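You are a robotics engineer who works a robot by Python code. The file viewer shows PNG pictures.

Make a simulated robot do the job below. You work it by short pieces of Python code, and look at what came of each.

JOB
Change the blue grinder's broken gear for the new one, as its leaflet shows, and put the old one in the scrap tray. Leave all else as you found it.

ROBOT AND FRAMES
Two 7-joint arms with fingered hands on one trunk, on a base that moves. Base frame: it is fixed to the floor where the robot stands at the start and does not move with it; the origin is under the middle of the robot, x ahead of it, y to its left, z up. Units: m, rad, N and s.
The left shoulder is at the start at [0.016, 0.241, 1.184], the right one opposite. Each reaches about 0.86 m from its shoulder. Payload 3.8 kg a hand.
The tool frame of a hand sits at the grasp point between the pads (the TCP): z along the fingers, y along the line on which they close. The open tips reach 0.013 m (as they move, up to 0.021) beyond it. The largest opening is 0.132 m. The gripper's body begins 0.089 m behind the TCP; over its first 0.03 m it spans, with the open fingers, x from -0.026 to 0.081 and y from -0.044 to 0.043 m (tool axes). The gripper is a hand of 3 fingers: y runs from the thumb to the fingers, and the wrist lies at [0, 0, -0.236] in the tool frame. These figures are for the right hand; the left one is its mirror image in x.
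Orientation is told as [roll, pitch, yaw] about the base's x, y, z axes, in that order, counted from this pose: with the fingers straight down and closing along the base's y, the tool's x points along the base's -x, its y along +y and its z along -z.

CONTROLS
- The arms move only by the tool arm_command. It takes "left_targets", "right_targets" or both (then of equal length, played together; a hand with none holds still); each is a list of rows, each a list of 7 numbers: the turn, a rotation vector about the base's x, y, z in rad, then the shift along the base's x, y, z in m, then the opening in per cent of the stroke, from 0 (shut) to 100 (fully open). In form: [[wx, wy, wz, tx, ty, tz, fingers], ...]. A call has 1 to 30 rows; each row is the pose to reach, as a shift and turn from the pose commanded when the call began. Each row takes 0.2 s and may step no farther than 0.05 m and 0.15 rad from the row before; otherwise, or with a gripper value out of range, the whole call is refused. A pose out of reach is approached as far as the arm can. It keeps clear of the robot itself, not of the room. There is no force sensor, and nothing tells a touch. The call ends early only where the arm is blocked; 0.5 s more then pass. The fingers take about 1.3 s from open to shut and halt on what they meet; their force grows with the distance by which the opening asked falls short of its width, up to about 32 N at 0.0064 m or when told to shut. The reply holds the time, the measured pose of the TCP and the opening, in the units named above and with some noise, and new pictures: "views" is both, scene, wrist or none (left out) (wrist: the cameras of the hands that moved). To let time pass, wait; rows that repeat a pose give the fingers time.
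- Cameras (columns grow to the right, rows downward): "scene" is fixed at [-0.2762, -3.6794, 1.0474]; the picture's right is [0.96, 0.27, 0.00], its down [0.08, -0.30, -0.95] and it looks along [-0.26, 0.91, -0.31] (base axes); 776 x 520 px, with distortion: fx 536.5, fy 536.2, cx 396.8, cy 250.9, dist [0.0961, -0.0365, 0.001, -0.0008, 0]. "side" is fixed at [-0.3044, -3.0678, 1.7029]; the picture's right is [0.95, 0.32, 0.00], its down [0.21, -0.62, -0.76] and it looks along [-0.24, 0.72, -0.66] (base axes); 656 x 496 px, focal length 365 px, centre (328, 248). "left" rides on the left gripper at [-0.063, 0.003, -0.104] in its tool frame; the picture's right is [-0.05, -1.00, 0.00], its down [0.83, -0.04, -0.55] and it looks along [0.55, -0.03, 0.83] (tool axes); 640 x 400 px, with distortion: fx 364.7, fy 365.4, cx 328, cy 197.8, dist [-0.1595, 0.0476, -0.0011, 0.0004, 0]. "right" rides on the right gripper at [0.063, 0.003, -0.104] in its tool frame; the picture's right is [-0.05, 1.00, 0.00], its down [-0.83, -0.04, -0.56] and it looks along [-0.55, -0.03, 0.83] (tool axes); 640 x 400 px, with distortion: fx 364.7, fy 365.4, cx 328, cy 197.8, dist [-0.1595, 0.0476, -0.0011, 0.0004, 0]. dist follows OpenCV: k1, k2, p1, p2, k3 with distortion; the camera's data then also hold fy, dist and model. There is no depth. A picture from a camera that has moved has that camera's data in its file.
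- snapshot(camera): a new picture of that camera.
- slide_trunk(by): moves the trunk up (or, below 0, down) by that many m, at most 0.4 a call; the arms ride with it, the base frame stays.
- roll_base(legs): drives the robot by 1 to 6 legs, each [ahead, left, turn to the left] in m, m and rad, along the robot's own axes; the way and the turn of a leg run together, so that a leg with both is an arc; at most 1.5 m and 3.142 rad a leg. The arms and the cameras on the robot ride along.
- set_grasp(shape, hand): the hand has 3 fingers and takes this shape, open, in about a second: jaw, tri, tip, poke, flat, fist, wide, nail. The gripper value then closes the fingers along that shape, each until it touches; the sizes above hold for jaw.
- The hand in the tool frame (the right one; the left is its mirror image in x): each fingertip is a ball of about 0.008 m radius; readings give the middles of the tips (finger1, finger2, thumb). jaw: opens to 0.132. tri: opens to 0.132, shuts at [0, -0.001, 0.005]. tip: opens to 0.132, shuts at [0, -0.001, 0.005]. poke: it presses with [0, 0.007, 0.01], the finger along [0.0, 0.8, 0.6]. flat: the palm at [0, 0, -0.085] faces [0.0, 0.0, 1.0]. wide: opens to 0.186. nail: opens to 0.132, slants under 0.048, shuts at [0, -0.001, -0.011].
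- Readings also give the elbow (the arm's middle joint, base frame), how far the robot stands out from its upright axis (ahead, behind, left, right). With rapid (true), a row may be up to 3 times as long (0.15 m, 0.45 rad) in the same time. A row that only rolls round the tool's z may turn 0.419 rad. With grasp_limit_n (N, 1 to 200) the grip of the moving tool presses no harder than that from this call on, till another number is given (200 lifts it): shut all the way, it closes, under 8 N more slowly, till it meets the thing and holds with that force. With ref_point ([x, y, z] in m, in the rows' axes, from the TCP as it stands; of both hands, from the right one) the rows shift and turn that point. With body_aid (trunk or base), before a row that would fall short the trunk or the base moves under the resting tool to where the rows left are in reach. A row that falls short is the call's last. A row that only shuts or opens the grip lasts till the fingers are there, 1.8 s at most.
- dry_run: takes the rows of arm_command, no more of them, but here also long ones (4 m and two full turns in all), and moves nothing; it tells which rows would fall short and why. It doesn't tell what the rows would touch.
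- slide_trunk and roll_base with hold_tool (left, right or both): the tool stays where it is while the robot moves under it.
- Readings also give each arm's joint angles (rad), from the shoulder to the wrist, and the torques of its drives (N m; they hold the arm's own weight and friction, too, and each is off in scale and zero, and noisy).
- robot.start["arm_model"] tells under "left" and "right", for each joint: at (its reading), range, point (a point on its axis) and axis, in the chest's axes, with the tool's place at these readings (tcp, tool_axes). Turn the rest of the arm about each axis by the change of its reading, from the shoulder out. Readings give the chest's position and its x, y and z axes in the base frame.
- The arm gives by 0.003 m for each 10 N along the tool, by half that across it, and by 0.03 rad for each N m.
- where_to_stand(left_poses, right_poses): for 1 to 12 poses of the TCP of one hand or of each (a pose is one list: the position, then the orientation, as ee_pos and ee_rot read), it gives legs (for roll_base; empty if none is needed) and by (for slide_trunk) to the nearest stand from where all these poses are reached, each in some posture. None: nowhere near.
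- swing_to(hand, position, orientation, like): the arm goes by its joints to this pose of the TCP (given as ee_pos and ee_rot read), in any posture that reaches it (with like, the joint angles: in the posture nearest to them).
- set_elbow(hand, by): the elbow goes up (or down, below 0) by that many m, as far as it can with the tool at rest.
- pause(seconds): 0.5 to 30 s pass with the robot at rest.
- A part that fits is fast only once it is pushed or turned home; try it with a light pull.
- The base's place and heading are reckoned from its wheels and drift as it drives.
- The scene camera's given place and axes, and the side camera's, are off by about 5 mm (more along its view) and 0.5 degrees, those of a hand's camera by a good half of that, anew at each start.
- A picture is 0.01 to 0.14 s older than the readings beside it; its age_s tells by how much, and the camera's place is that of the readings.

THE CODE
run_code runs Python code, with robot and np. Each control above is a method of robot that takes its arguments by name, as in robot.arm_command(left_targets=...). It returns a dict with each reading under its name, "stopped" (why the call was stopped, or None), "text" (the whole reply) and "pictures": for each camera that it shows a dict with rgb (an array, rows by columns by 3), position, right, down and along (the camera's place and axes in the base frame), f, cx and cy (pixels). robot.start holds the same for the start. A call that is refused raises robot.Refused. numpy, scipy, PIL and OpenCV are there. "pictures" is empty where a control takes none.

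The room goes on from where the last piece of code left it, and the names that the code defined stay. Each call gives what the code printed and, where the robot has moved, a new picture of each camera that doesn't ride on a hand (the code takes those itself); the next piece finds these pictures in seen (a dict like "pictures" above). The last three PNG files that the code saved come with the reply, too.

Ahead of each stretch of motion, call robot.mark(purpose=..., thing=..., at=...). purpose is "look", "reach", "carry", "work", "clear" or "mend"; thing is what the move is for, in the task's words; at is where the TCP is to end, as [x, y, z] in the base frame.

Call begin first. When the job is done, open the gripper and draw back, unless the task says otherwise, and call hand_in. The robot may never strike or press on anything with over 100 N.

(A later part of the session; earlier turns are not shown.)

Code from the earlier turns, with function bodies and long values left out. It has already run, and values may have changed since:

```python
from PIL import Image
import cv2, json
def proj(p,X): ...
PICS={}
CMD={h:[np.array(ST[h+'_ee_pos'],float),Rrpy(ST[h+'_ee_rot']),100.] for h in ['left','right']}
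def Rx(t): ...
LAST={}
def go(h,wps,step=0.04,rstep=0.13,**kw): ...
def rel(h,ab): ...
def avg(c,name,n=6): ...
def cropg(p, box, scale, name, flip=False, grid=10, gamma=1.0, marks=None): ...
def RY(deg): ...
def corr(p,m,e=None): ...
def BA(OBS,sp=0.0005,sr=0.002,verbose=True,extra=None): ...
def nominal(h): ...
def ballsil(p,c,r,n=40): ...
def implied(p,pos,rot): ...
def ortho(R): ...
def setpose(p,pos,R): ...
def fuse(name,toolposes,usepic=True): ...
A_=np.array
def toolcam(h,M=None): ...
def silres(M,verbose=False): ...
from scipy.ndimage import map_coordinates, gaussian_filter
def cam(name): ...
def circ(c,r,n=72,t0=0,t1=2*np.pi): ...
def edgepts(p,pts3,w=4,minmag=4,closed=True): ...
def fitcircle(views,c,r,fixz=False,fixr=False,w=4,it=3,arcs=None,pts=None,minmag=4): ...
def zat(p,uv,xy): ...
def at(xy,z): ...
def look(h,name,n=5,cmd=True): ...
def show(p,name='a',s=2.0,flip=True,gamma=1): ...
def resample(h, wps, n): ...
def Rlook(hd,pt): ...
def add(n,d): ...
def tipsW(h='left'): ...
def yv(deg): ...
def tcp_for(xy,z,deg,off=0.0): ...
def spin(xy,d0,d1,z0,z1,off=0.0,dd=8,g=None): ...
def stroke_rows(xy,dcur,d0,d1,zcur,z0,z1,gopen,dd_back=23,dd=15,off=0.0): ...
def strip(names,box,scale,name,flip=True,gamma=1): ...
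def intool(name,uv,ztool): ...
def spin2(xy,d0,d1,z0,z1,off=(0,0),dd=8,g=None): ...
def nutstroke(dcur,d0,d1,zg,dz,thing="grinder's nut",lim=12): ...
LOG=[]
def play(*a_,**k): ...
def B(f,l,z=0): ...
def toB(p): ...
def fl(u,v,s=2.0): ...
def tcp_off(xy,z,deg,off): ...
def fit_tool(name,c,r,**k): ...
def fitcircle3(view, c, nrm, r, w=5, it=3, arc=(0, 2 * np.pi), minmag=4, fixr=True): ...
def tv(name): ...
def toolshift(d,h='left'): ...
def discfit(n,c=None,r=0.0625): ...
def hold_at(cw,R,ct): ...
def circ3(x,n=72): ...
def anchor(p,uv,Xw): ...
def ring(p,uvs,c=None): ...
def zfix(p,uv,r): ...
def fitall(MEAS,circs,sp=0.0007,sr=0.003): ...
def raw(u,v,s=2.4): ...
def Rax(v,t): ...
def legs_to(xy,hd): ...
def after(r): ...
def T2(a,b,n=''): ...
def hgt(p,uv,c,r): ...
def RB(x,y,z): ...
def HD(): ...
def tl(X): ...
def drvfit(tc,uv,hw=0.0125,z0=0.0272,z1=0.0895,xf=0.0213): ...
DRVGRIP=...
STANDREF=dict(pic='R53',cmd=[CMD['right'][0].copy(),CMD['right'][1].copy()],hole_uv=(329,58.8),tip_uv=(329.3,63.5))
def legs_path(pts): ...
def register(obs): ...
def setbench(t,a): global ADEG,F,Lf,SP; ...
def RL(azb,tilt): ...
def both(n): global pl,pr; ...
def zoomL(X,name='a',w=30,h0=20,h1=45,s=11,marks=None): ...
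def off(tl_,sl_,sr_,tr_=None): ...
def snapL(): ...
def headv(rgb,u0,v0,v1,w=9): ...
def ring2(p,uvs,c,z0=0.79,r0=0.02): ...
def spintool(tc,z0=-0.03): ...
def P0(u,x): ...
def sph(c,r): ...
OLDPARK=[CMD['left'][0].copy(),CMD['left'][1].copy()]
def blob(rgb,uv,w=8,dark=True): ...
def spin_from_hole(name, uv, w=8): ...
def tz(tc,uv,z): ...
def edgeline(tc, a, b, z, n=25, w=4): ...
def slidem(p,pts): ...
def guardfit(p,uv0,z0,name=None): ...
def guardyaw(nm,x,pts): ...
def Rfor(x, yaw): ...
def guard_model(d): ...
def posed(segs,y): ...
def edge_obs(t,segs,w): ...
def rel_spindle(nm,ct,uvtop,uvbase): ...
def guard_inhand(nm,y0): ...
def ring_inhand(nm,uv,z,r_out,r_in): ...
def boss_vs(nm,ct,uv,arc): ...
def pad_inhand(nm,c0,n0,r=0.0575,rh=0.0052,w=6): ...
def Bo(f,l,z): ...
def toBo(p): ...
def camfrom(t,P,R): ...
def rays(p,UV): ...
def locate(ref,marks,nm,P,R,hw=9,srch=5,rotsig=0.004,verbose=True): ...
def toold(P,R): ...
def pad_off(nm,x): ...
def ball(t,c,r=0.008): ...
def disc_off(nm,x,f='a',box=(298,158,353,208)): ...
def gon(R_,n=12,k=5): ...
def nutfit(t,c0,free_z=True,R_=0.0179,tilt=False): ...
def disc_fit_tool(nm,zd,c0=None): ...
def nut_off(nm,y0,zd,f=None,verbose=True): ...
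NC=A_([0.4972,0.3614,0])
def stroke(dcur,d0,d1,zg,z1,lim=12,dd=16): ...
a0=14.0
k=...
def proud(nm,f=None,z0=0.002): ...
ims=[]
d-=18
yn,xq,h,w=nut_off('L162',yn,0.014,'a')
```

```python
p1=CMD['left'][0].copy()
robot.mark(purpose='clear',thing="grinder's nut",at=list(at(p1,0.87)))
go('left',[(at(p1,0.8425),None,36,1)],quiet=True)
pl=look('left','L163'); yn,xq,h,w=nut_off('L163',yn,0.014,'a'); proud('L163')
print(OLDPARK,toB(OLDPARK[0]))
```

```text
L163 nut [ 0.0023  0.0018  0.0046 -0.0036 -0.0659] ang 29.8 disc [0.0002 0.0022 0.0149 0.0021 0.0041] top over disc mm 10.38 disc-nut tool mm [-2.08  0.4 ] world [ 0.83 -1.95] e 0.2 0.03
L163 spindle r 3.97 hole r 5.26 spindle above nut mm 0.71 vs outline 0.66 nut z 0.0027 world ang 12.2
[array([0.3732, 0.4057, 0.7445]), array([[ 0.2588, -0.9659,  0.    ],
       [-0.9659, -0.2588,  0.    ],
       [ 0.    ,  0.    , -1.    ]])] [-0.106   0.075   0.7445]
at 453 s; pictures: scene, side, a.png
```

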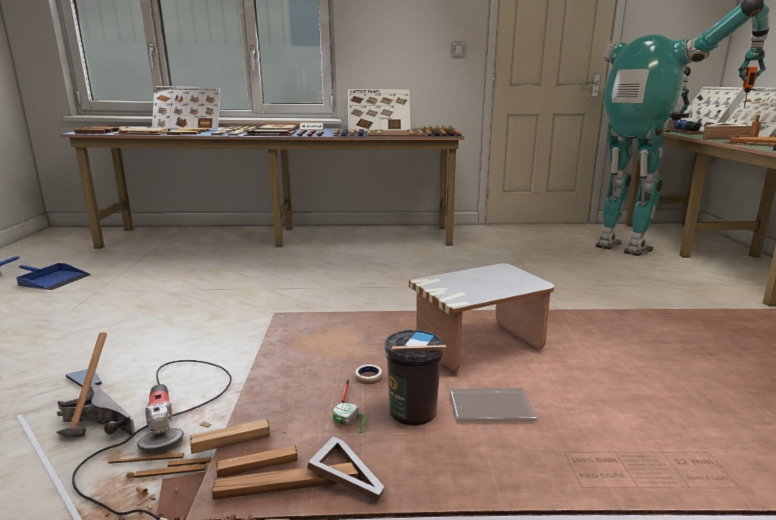

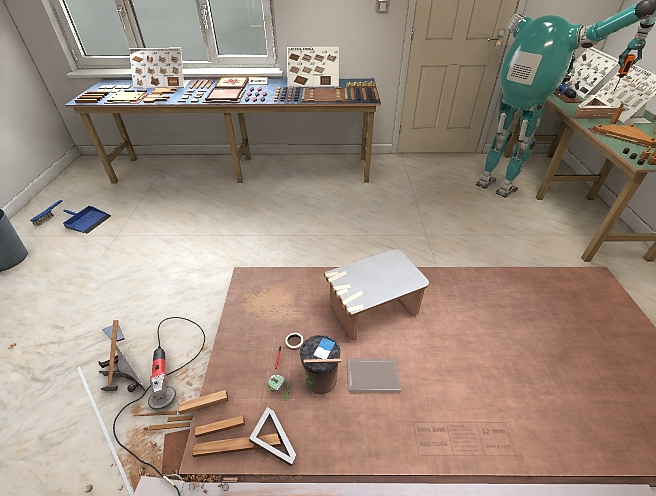

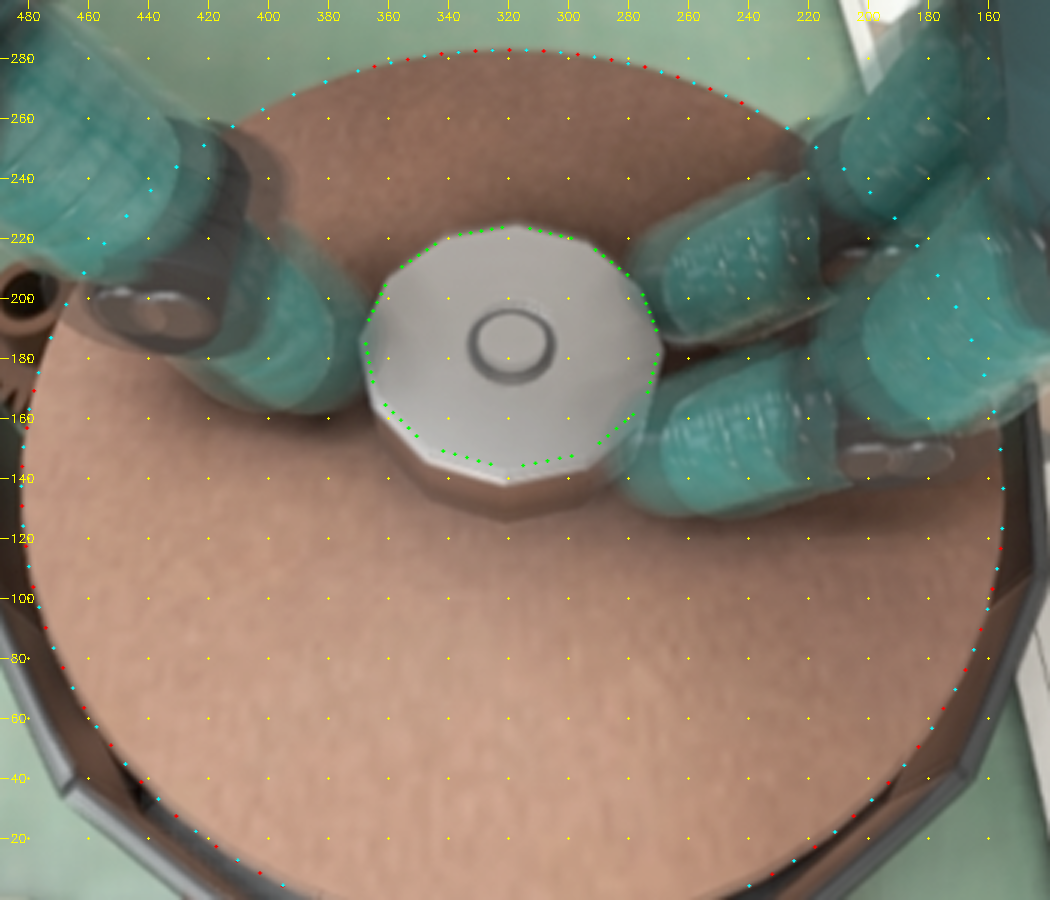

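```python
pl=look('left','L164'); yn,xq,h,w=nut_off('L164',A_([0.0,0.0018,0.002]),0.014,'a'); proud('L164'); proud('L5'); 
for nm in ('L4',):
    try: proud(nm,z0=0.032)
    except Exception as e: print(e)
print(LAST['left_width'])
```

```text
L164 nut [-0.0003  0.0017  0.0025 -0.0079 -0.0038] ang 29.9 disc [0.     0.0022 0.0148 0.     0.0039] top over disc mm 12.33 disc-nut tool mm [0.34 0.39] world [0.31 0.41] e 0.11 0.03
L164 spindle r 3.98 hole r 5.27 spindle above nut mm 0.68 vs outline 0.63 nut z 0.0026 world ang 12.2
L5 spindle r 3.97 hole r 5.27 spindle above nut mm 0.64 vs outline 0.59 nut z 0.0017 world ang 17.9
L4 spindle r 3.97 hole r 5.31 spindle above nut mm 0.69 vs outline 0.5 nut z 0.0312 world ang 17.9
0.0284
at 453 s; pictures: a.png
```

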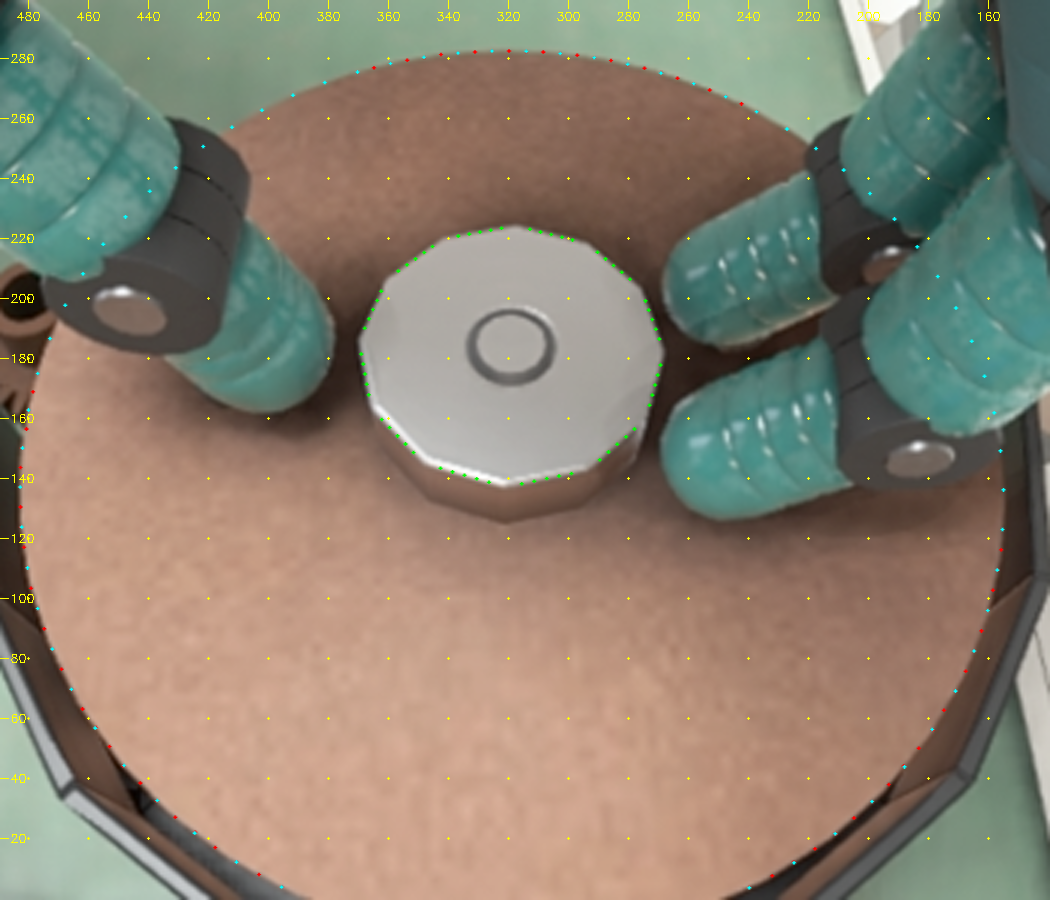

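```python
stroke(-78,147.5,129.5,0.8415,0.8410,lim=28,dd=6); d=129.5
pl=look('left','L165'); yn,xq,h,w=nut_off('L165',A_([0.0,0.0018,0.002]),0.014,'a'); proud('L165')
```

```text
grip 0.0256 [0.4997, 0.3617, 0.843] [[-0.0126, 0.0232, 0.0056], [0.0125, 0.022, 0.0057], [-0.0003, -0.0231, 0.0052]]
left t 458.0 pos [0.5013 0.3573 0.8448] rot [-0.006  0.004  2.256] err mm [ 2.7 -5.2  3.8] rerr [ 0.001 -0.007 -0.004] w 0.0186 
  q [1.379, 0.349, -1.201, 1.286, -1.866, 1.52, 0.878] 
  tau [9.99, 8.04, 1.12, -1.03, -0.15, 1.61, -0.11]
[[-0.0118, 0.0201, 0.0059], [0.0127, 0.0135, 0.0054], [-0.0004, -0.012, 0.0012]]
L165 nut [-0.0019  0.0012 -0.0015  0.0177  0.0331] ang 26.7 disc [-0.0055  0.0037  0.017   0.0492  0.0085] top over disc mm 18.35 disc-nut tool mm [-4.51  2.3 ] world [-4.63  2.03] e 0.34 0.09
L165 spindle r 4.13 hole r 5.06 spindle above nut mm -1.56 vs outline -0.87 nut z -0.0004 world ang 9.3
at 459 s; pictures: scene, side, a.png
```

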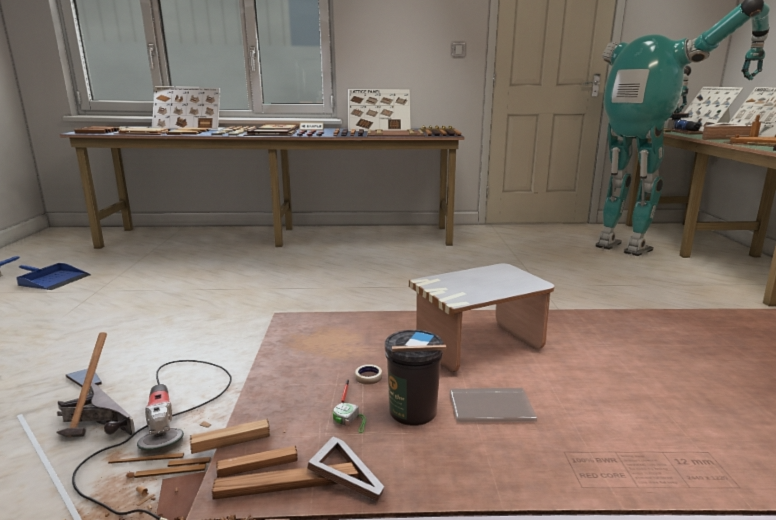

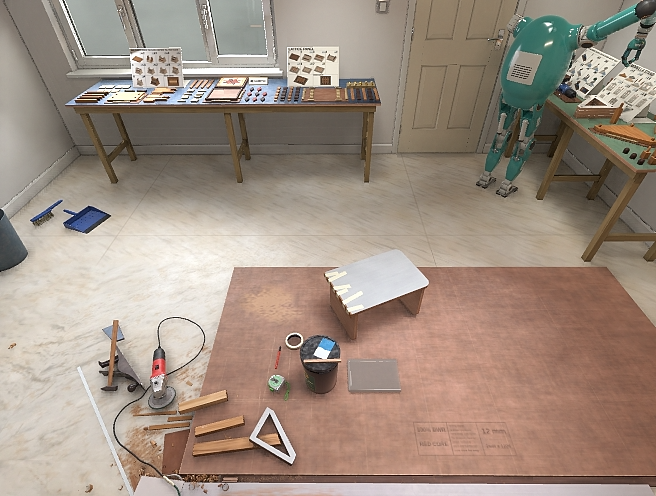

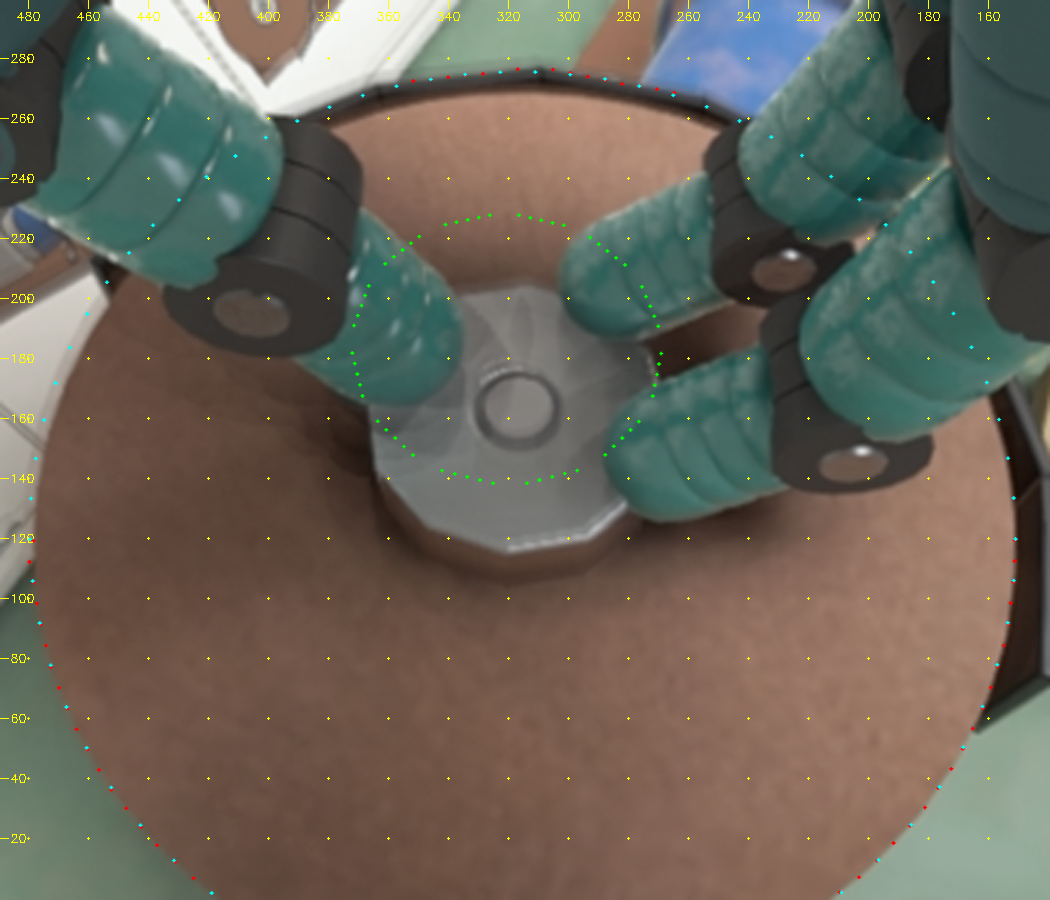

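```python
for l in LOG[-75::4]+LOG[-6:]: print(l['time'],l['right_width'],l['right_fingertips'],l['right_ee_pos'])
pr=look('right','R165'); show(pr,'a',2.0,gamma=0.8)
cropg(seen['side'],(540,30,656,190),7,'b',grid=20)
cropg(seen['scene'],(660,40,776,180),7,'c',grid=20)
```

```text
335.1 0.0369 [[0.0118, 0.0269, 0.0048], [-0.0116, 0.0283, 0.005], [0.0, -0.025, 0.003]] [0.711, -0.1185, 1.0407]
342.5 0.0369 [[0.0118, 0.0269, 0.0048], [-0.0116, 0.0283, 0.005], [0.0, -0.025, 0.003]] [0.7111, -0.1189, 1.0404]
347.0 0.0369 [[0.0118, 0.0269, 0.0048], [-0.0116, 0.0283, 0.005], [0.0, -0.025, 0.003]] [0.7114, -0.1182, 1.0403]
353.9 0.0369 [[0.0118, 0.0269, 0.0048], [-0.0116, 0.0283, 0.005], [0.0, -0.025, 0.003]] [0.7109, -0.1178, 1.0403]
359.9 0.0369 [[0.0118, 0.0269, 0.0048], [-0.0116, 0.0283, 0.005], [0.0, -0.025, 0.003]] [0.7109, -0.1178, 1.0401]
366.3 0.0369 [[0.0118, 0.0269, 0.0048], [-0.0116, 0.0283, 0.005], [0.0, -0.025, 0.003]] [0.7109, -0.1177, 1.0403]
372.7 0.0369 [[0.0118, 0.0269, 0.0048], [-0.0116, 0.0283, 0.005], [0.0, -0.025, 0.003]] [0.711, -0.1179, 1.0401]
377.4 0.0369 [[0.0118, 0.0269, 0.0048], [-0.0116, 0.0283, 0.005], [0.0, -0.025, 0.003]] [0.7109, -0.1178, 1.0401]
382.8 0.0369 [[0.0118, 0.0269, 0.0048], [-0.0116, 0.0283, 0.005], [0.0, -0.025, 0.003]] [0.7109, -0.1178, 1.0402]
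388.7 0.0369 [[0.0118, 0.0269, 0.0048], [-0.0116, 0.0283, 0.005], [0.0, -0.025, 0.003]] [0.7109, -0.1178, 1.0401]
395.2 0.0369 [[0.0118, 0.0269, 0.0048], [-0.0116, 0.0283, 0.005], [0.0, -0.025, 0.003]] [0.7109, -0.1178, 1.0403]
404.2 0.0369 [[0.0118, 0.0269, 0.0048], [-0.0116, 0.0283, 0.005], [0.0, -0.025, 0.003]] [0.7108, -0.1184, 1.0408]
414.5 0.0369 [[0.0118, 0.0269, 0.0048], [-0.0116, 0.0283, 0.005], [0.0, -0.025, 0.003]] [0.7111, -0.1183, 1.0407]
424.8 0.0369 [[0.0118, 0.0269, 0.0048], [-0.0116, 0.0283, 0.005], [0.0, -0.025, 0.003]] [0.7122, -0.1175, 1.0411]
435.6 0.0369 [[0.0118, 0.0269, 0.0048], [-0.0116, 0.0283, 0.005], [0.0, -0.025, 0.003]] [0.712, -0.1176, 1.0411]
443.8 0.0369 [[0.0118, 0.0269, 0.0048], [-0.0116, 0.0283, 0.005], [0.0, -0.025, 0.003]] [0.7119, -0.1175, 1.0412]
447.6 0.0369 [[0.0118, 0.0269, 0.0048], [-0.0116, 0.0283, 0.005], [0.0, -0.025, 0.003]] [0.712, -0.1177, 1.041]
451.3 0.0344 [[0.0117, 0.0251, 0.0048], [-0.0118, 0.0265, 0.0051], [0.0002, -0.0217, 0.0026]] [0.7115, -0.1192, 1.039]
456.0 0.0321 [[0.0117, 0.0251, 0.0048], [-0.0122, 0.0243, 0.0054], [-0.0005, -0.0234, 0.003]] [0.7114, -0.119, 1.039]
452.2 0.0344 [[0.0117, 0.0251, 0.0048], [-0.0118, 0.0265, 0.0051], [0.0002, -0.0217, 0.0026]] [0.7114, -0.1194, 1.039]
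452.8 0.0344 [[0.0117, 0.0251, 0.0048], [-0.0118, 0.0265, 0.0051], [0.0002, -0.0217, 0.0026]] [0.7115, -0.1191, 1.039]
453.4 0.0344 [[0.0117, 0.0251, 0.0048], [-0.0118, 0.0265, 0.0051], [0.0002, -0.0217, 0.0026]] [0.7115, -0.119, 1.0391]
456.0 0.0321 [[0.0117, 0.0251, 0.0048], [-0.0122, 0.0243, 0.0054], [-0.0005, -0.0234, 0.003]] [0.7114, -0.119, 1.039]
456.9 0.0 [[0.0119, 0.0087, 0.0055], [-0.012, 0.0095, 0.0047], [0.0003, -0.0073, 0.0043]] [0.7118, -0.119, 1.0389]
458.0 0.0603 [[0.0121, 0.0015, 0.0036], [-0.0111, 0.0017, 0.0039], [0.0005, 0.001, 0.0021]] [0.7112, -0.1185, 1.0402]
at 461 s; pictures: a.png, b.png, c.png
```

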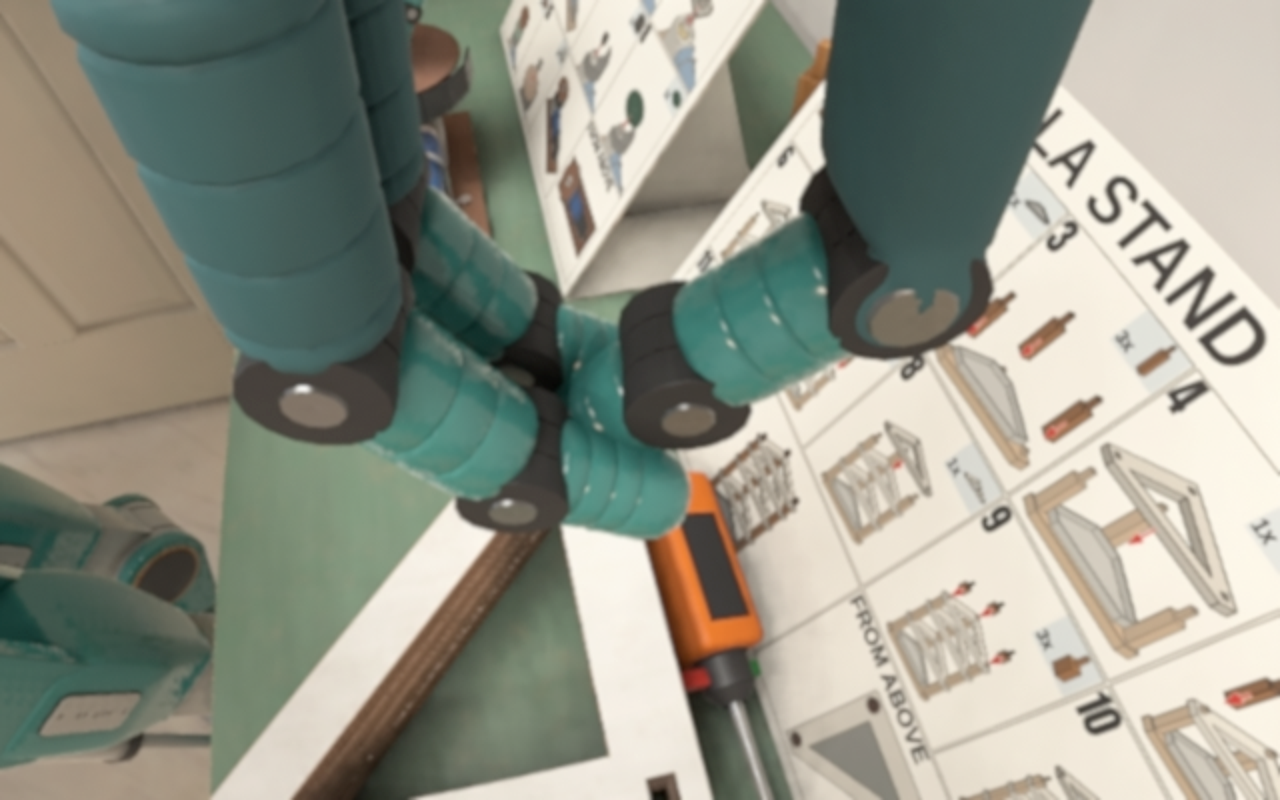

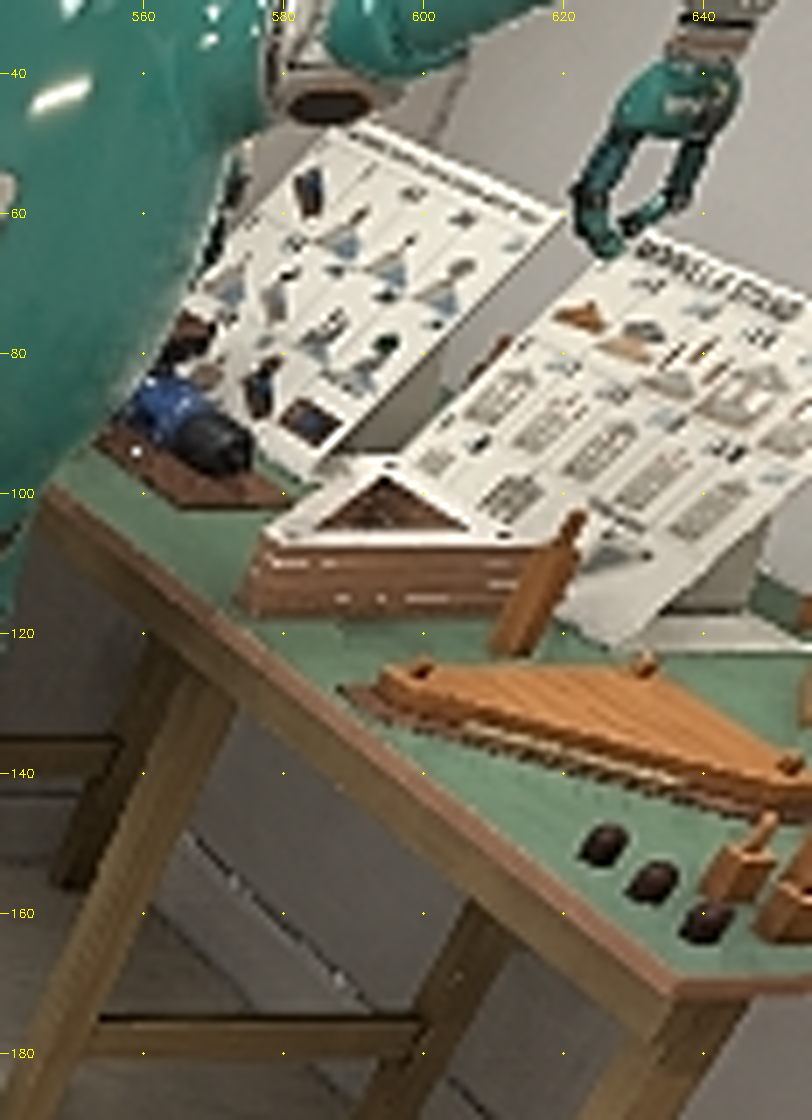

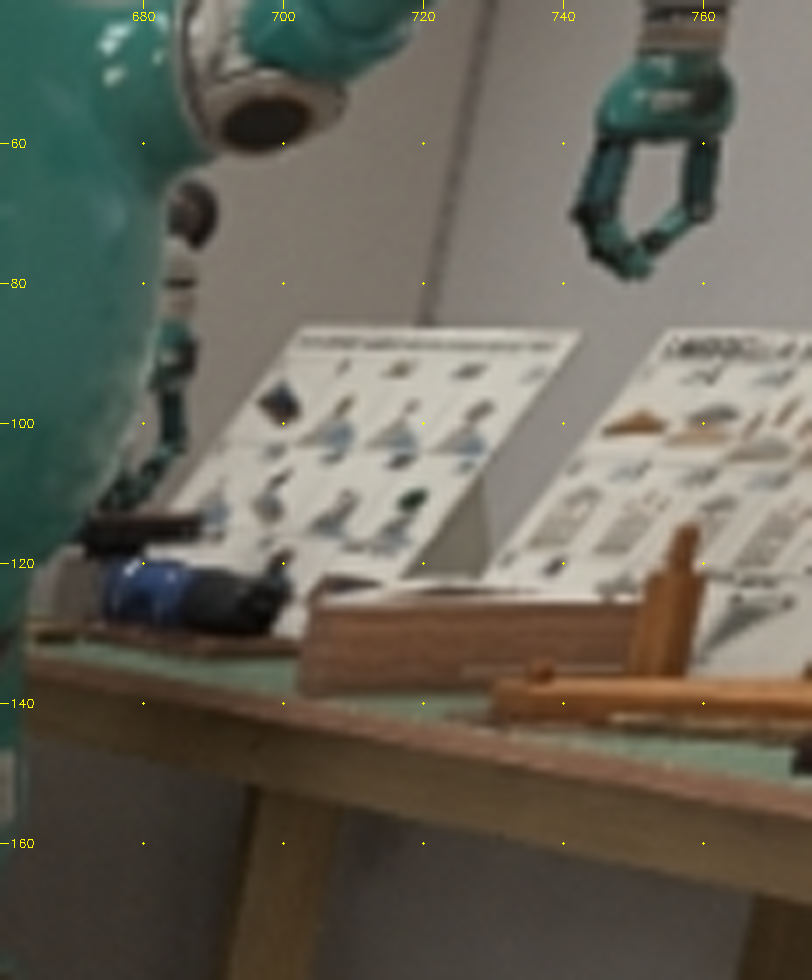

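```python
robot.mark(purpose='clear',thing="grinder's nut",at=list(at(CMD['left'][0],0.845)))
go('left',[(None,None,38,1),(at(CMD['left'][0],0.8435),None,38,1),(None,None,38,1)])
pl=look('left','L166'); yn,xq,h,w=nut_off('L166',A_([0.0,0.0018,0.004]),0.016,'a'); proud('L166',z0=0.004)
```

```text
left t 463.4 pos [0.4986 0.3603 0.8441] rot [-0.005  0.001  2.26 ] err mm [ 0.  -2.2  0.6] rerr [ 0.002 -0.004 -0.   ] w 0.0492 
  q [1.377, 0.356, -1.203, 1.295, -1.866, 1.524, 0.883] 
  tau [15.55, 4.93, 7.21, 1.74, -0.03, 0.07, -0.14]
L166 nut [-0.0024  0.0006  0.0025 -0.0029 -0.0004] ang 2.8 disc [-0.0009  0.0011  0.0145  0.0008  0.0046] top over disc mm 11.98 disc-nut tool mm [1.5  0.45] world [ 0.61 -1.44] e 0.1 0.05
L166 spindle r 3.94 hole r 5.28 spindle above nut mm 0.76 vs outline 0.71 nut z 0.0025 world ang 6.8
at 464 s; pictures: scene, side, a.png
```

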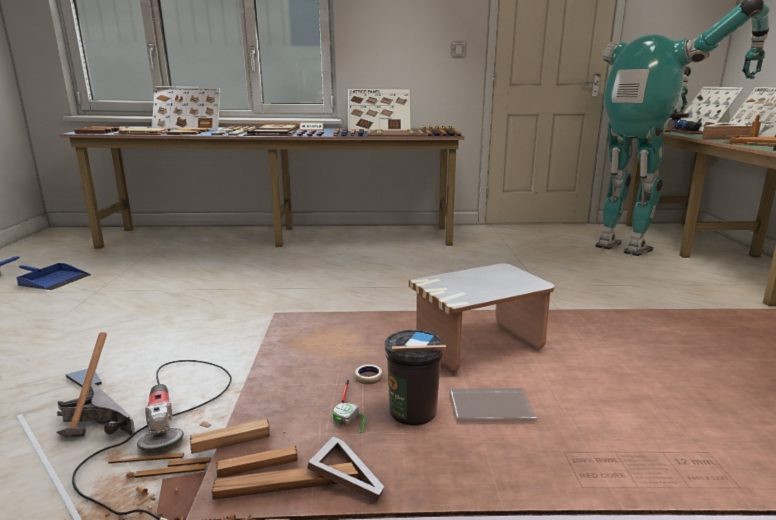

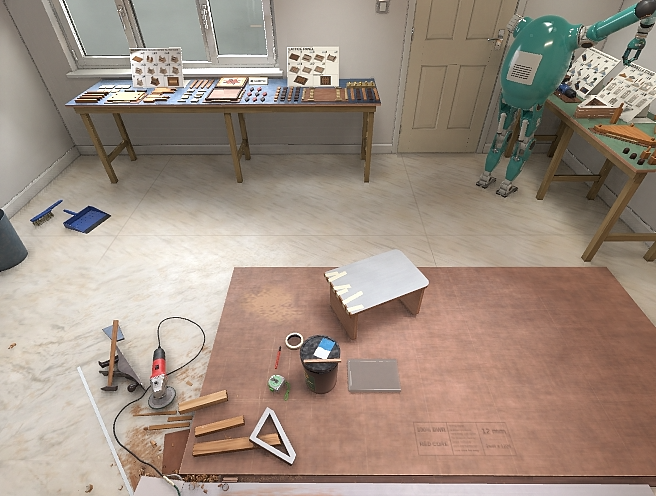

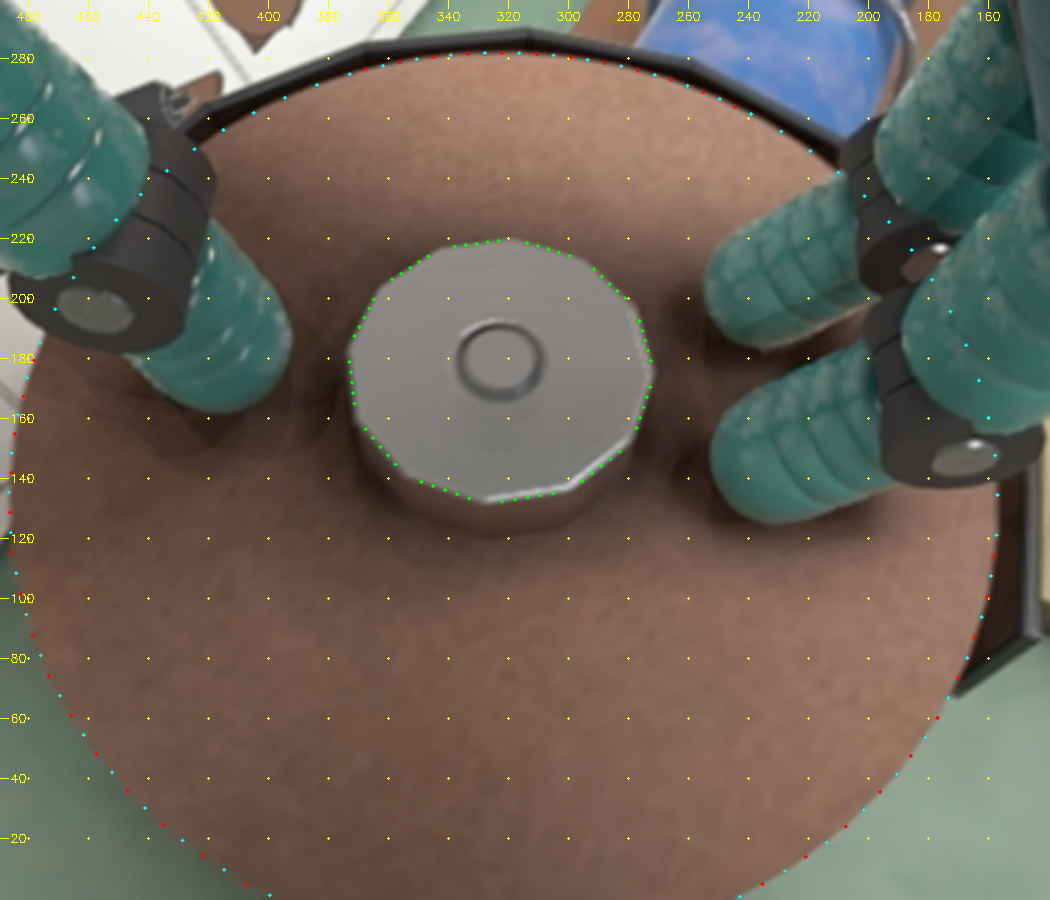

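```python
pr=look('right','R166'); cropg(pr,(230,0,340,190),6,'a',flip=True,gamma=0.8)
print([k for k in PICS if k[0]=='R'])
print(DRVGRIP,STANDREF)
print(LAST['right_joint angles'],LAST['right_elbow'],LAST['right_width'])
show(PICS['R111'],'b',2.0,gamma=0.8)
```

```text
['R0', 'R1', 'R2', 'R3', 'R4', 'R5', 'R6', 'R7', 'R8', 'R9', 'R10', 'R11', 'R12', 'R13', 'R16', 'R18', 'R19', 'R20', 'R22', 'R23', 'R24', 'R25', 'R26', 'R28', 'R29', 'R30', 'R31', 'R34', 'R36', 'R37', 'R38', 'R41', 'R45', 'R49', 'R50', 'R51', 'R52', 'R53', 'R54', 'R55', 'R57', 'R58', 'R59', 'R60', 'R61', 'R62', 'R63', 'R64', 'R65', 'R66', 'R69', 'R102', 'R103', 'R104', 'R105', 'R106', 'R107', 'R108', 'R109', 'R110', 'R111', 'R165', 'R166']
{'cmd': [array([ 0.9904, -0.3171,  0.888 ]), array([[-0.3013, -0.9535,  0.    ],
       [-0.9535,  0.3013,  0.    ],
       [ 0.    ,  0.    , -1.    ]])], 'meas': [array([ 0.9895, -0.3174,  0.89  ]), array([0.   , 0.   , 1.266])], 'base': [0.345, -0.3423, 0.628], 'DRV': array([ 0.991 , -0.3179,  0.7895]), 'az': np.float64(72.46160617898582)} {'pic': 'R53', 'cmd': [array([ 0.9904, -0.3171,  0.975 ]), array([[-0.3013, -0.9535,  0.    ],
       [-0.9535,  0.3013,  0.    ],
       [ 0.    ,  0.    , -1.    ]])], 'hole_uv': (329, 58.8), 'tip_uv': (329.3, 63.5)}
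[1.065, 2.477, -1.131, 2.354, 2.059, -1.201, -2.075] [0.5722, -0.3658, 1.3726] 0.0
at 465 s; pictures: a.png, b.png
```

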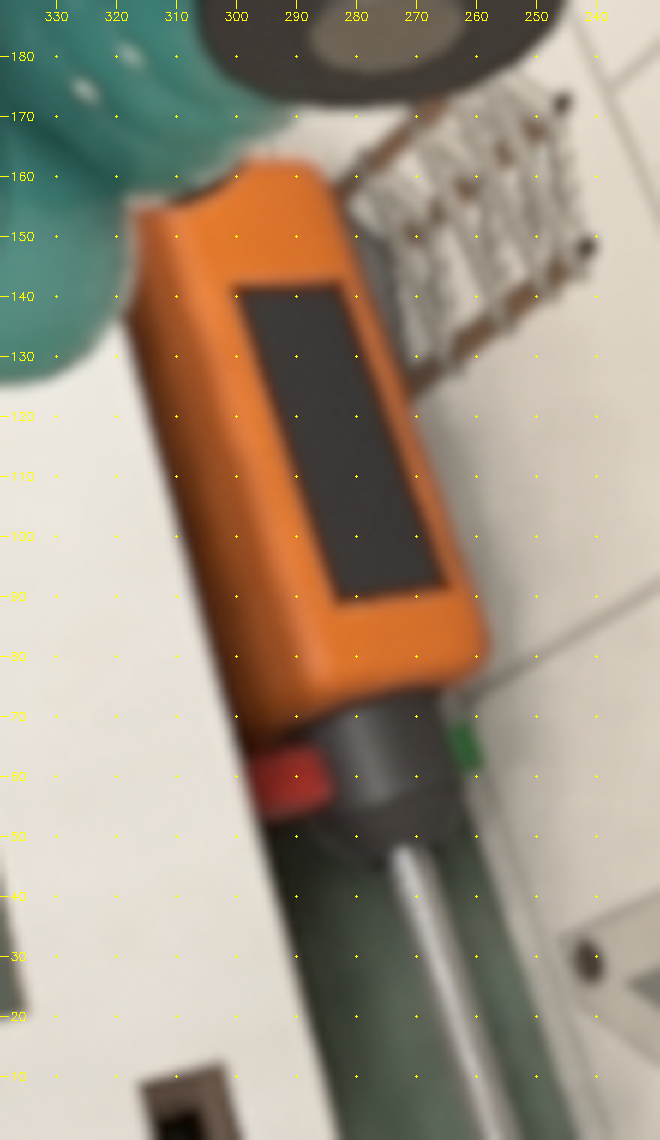

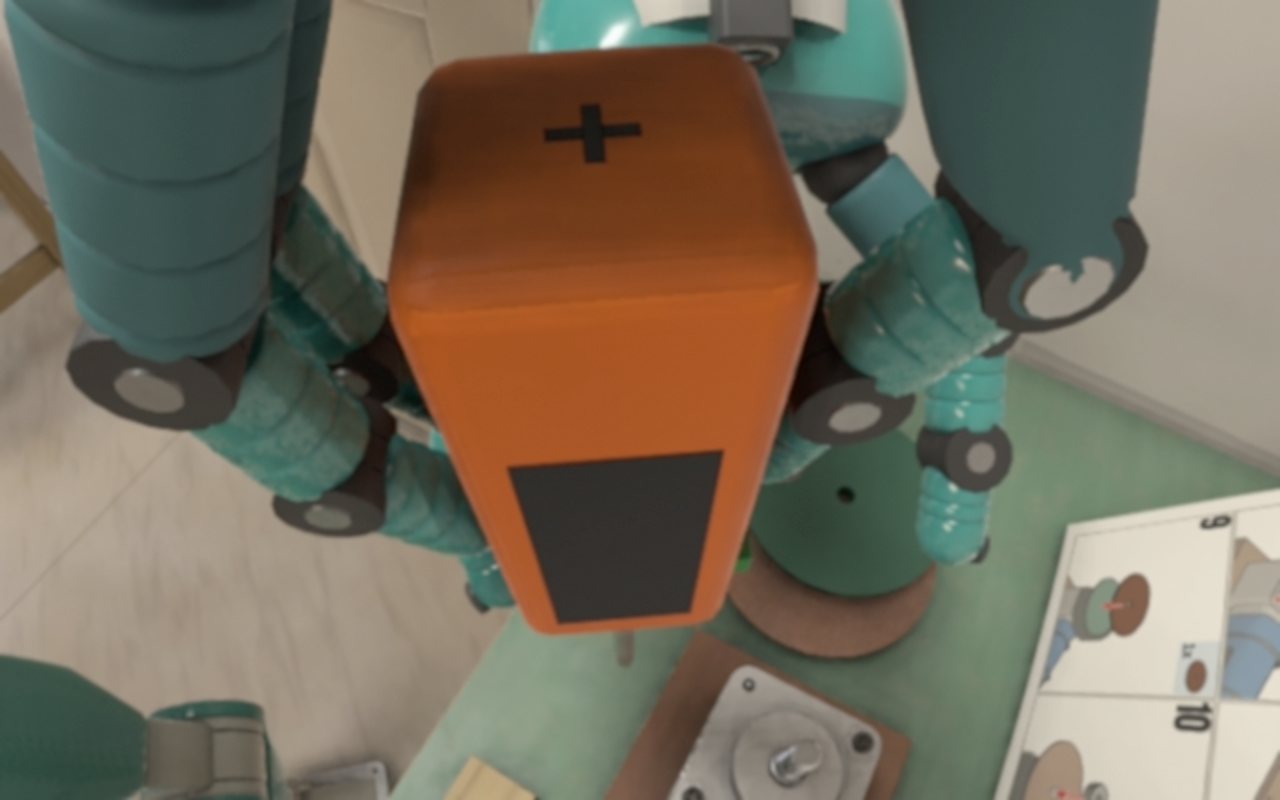

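```python
def sheet(names,f,cols=3,s=0.8):
    ims=[]
    for n in names:
        if n in PICS:
            im=(255*(PICS[n]['rgb'][::-1,::-1]/255.)**0.8).astype(np.uint8).copy(); cv2.putText(im,n,(5,30),0,1,(255,255,0),2); ims.append(im)
    while len(ims)%cols: ims.append(np.zeros_like(ims[0]))
    M=np.vstack([np.hstack(ims[i:i+cols]) for i in range(0,len(ims),cols)]); Image.fromarray(cv2.resize(M,None,fx=s,fy=s,interpolation=cv2.INTER_AREA)).save(f+'.png')
sheet(['R49','R50','R51','R52','R53','R54','L49','L50','L51','L52','L53','L54'],'a')
sheet(['L55','L56','L57','L58','L59','L60','L107','L108','L109','L110','L111','R110'],'b')
```

```text
at 465 s; pictures: a.png, b.png
```

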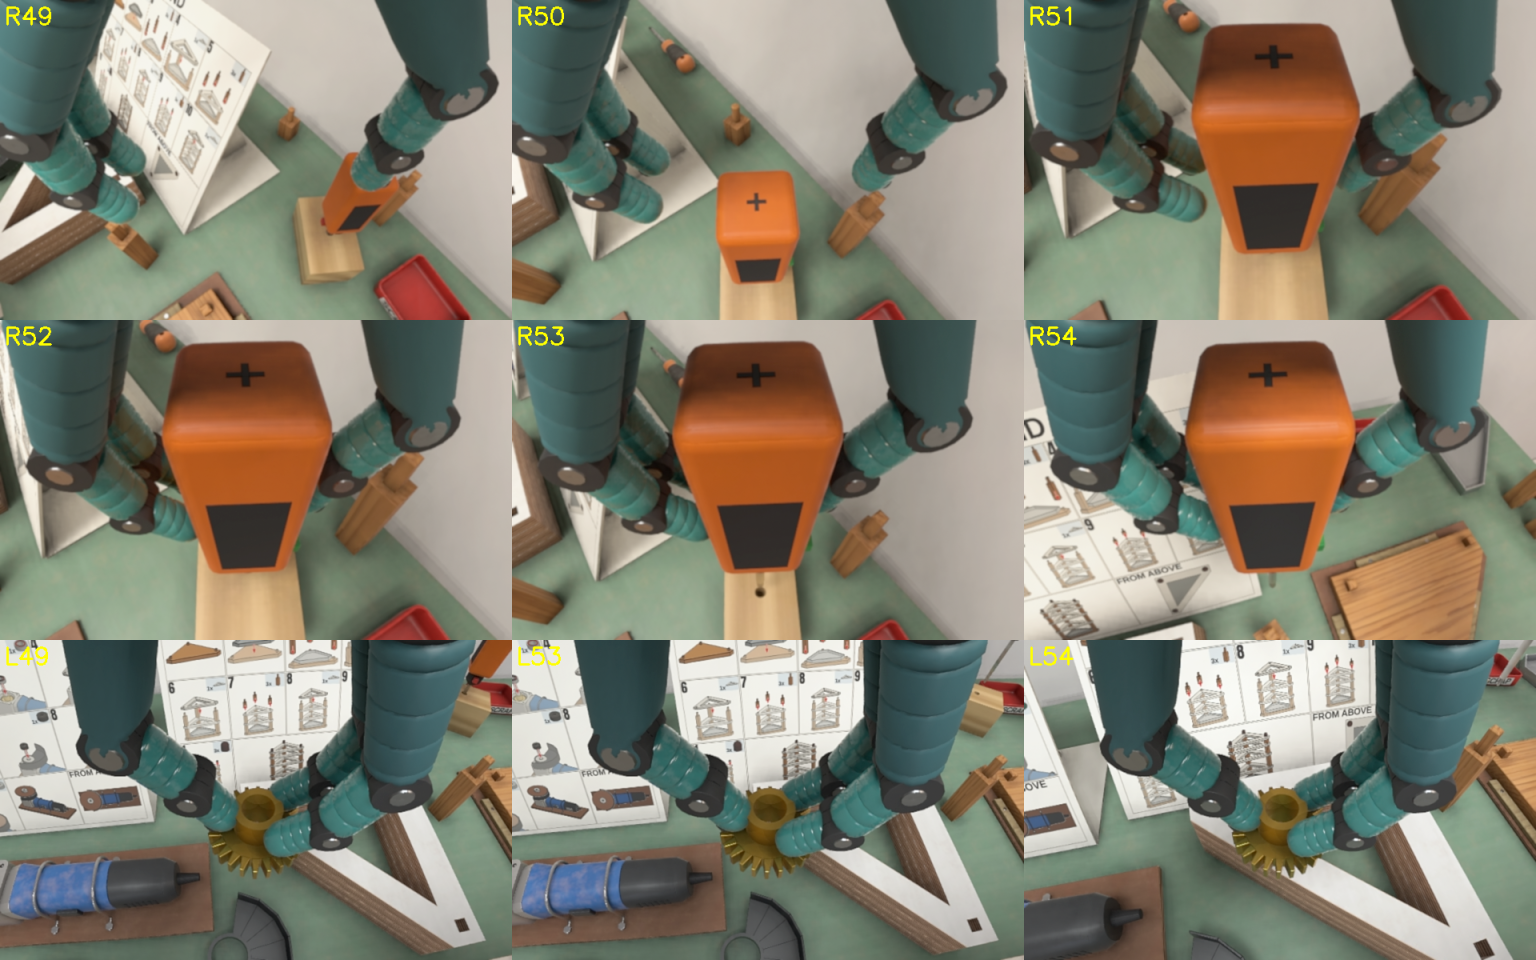

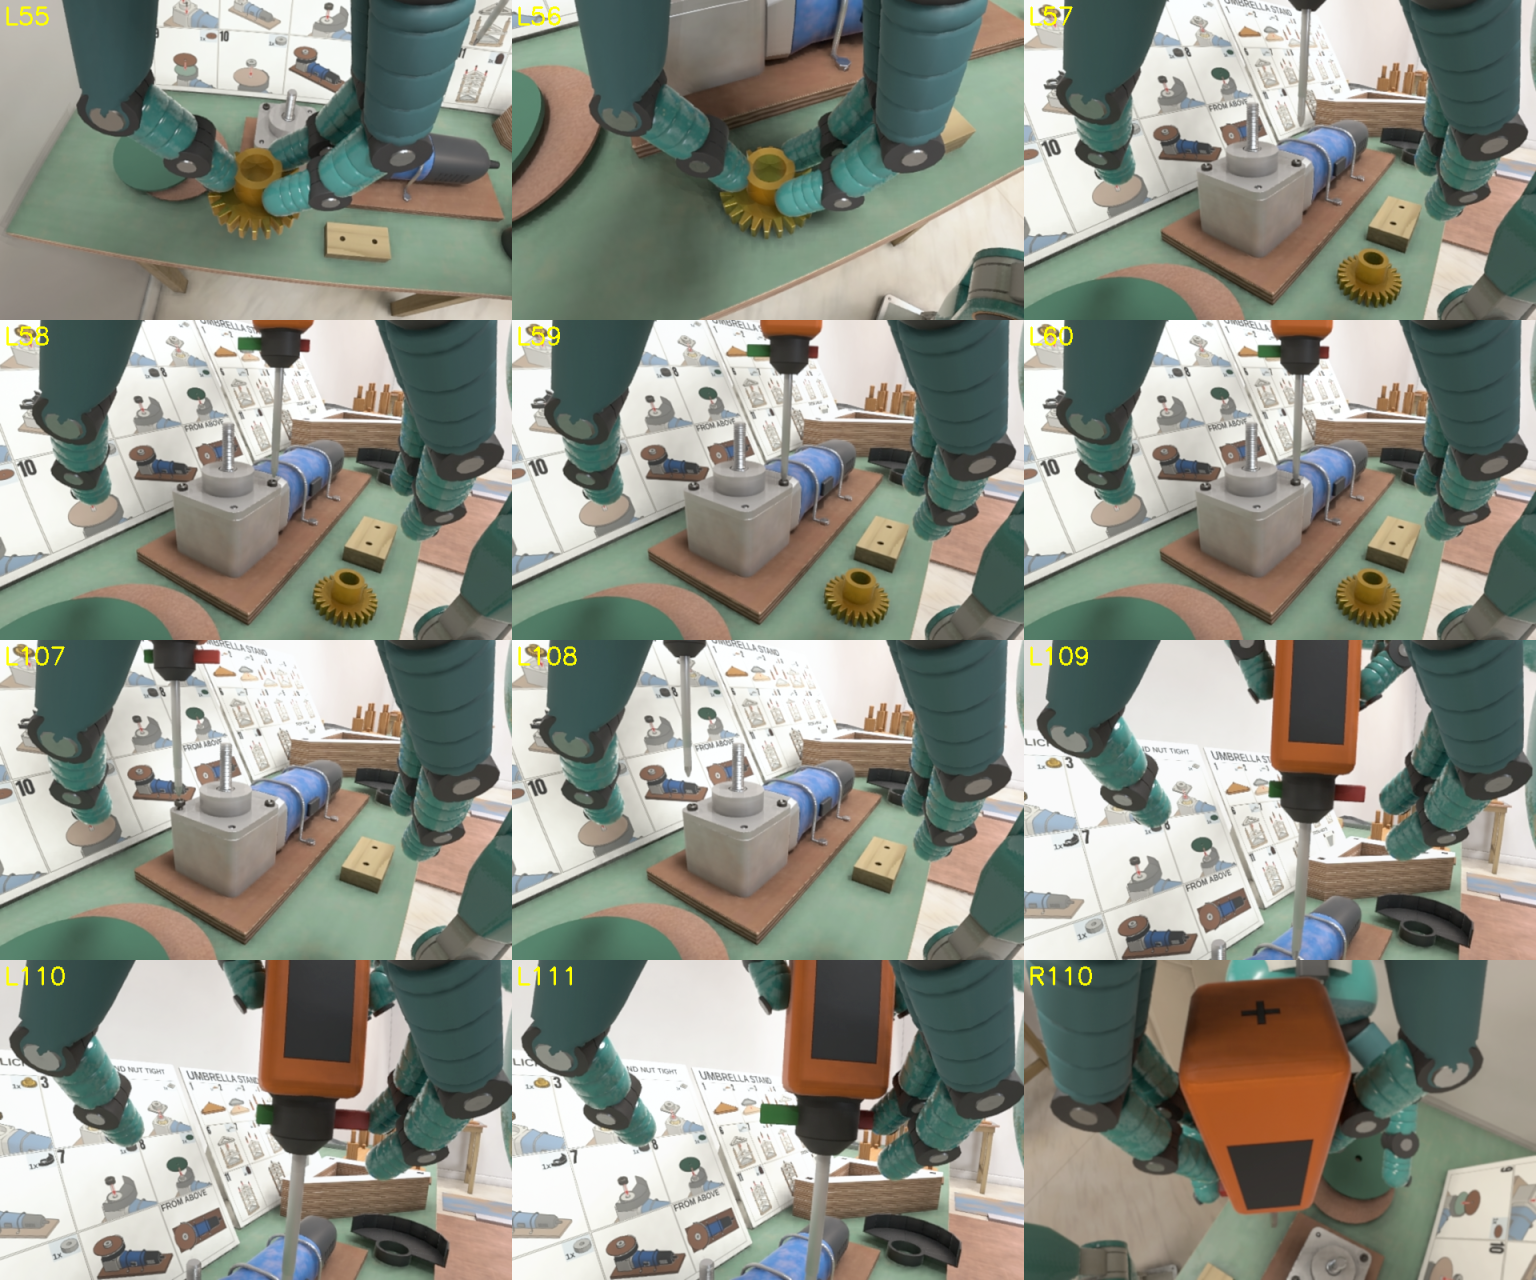

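```python
cropg(cam('L111'),(150,0,340,400),2.6,'a',flip=True,gamma=0.7,grid=20)
cropg(cam('L109'),(180,0,370,400),2.6,'b',flip=True,gamma=0.7,grid=20)
cropg(cam('R52'),(200,40,450,390),3,'c',flip=True,gamma=0.7,grid=20)
for l in LOG[-12:]: print(l['time'],l['right_joint torques'],l['right_width'])
print(robot.start['arm_model']['right'])
```

```text
447.6 [2.27, 7.1, 5.08, -2.69, 0.02, 0.0, 0.0] 0.0369
448.5 [1.92, 7.25, 4.99, -2.89, 0.02, -0.03, 0.02] 0.0369
449.5 [1.37, 6.14, 4.85, -2.83, -0.01, 0.0, 0.06] 0.0369
450.4 [1.39, 6.44, 4.95, -2.89, -0.02, -0.06, 0.06] 0.0344
451.3 [2.04, 6.89, 4.94, -2.93, 0.03, -0.06, 0.0] 0.0344
452.2 [1.51, 6.36, 4.89, -3.06, -0.01, -0.05, 0.04] 0.0344
452.8 [1.98, 6.98, 4.87, -3.13, -0.02, 0.0, 0.05] 0.0344
453.4 [1.39, 6.11, 5.06, -2.85, -0.03, -0.04, 0.08] 0.0344
456.0 [1.71, 6.73, 4.97, -3.09, -0.03, -0.03, 0.06] 0.0321
456.9 [0.52, 5.69, 4.04, -2.57, -0.04, -0.02, 0.07] 0.0
458.0 [0.71, 5.97, 4.21, -2.85, -0.09, 0.01, 0.11] 0.0603
463.4 [0.73, 5.67, 4.07, -2.52, -0.05, -0.03, 0.07] 0.0
{'at': [1.53659, 0.38868, -1.33622, 1.6825, 1.43553, -1.50744, 0.02583], 'range': [[-1.15192, 2.96706], [-0.40143, 2.56563], [-2.56563, 2.56563], [0.03491, 2.51327], [-2.86234, 2.86234], [-2.00713, 2.00713], [-3.00197, 3.00197]], 'point': [[0.02, -0.1739, 0.0], [0.0404, -0.2371, 0.0188], [0.1367, -0.2462, 0.0182], [0.3641, -0.2382, 0.0148], [0.392, -0.1427, 0.0081], [0.3885, 0.0592, -0.0053], [0.3951, 0.0592, -0.0599]], 'axis': [[0.0, -0.9553, 0.2955], [-0.0341, -0.2953, -0.9548], [0.9955, -0.0947, -0.0063], [0.0126, 0.0663, 0.9977], [-0.0176, 0.9977, -0.0661], [0.9923, 0.0255, 0.1209], [0.1209, -0.0002, -0.9927]], 'slides': [False, False, False, False, False, False, False], 'tcp': [0.417, 0.0591, -0.2399], 'tool_axes': [[-0.9927, 0.0003, -0.1209],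 [0.0004, 1.0, -0.0002], [0.1209, -0.0002, -0.9927]]}
at 465 s; pictures: a.png, b.png, c.png
```

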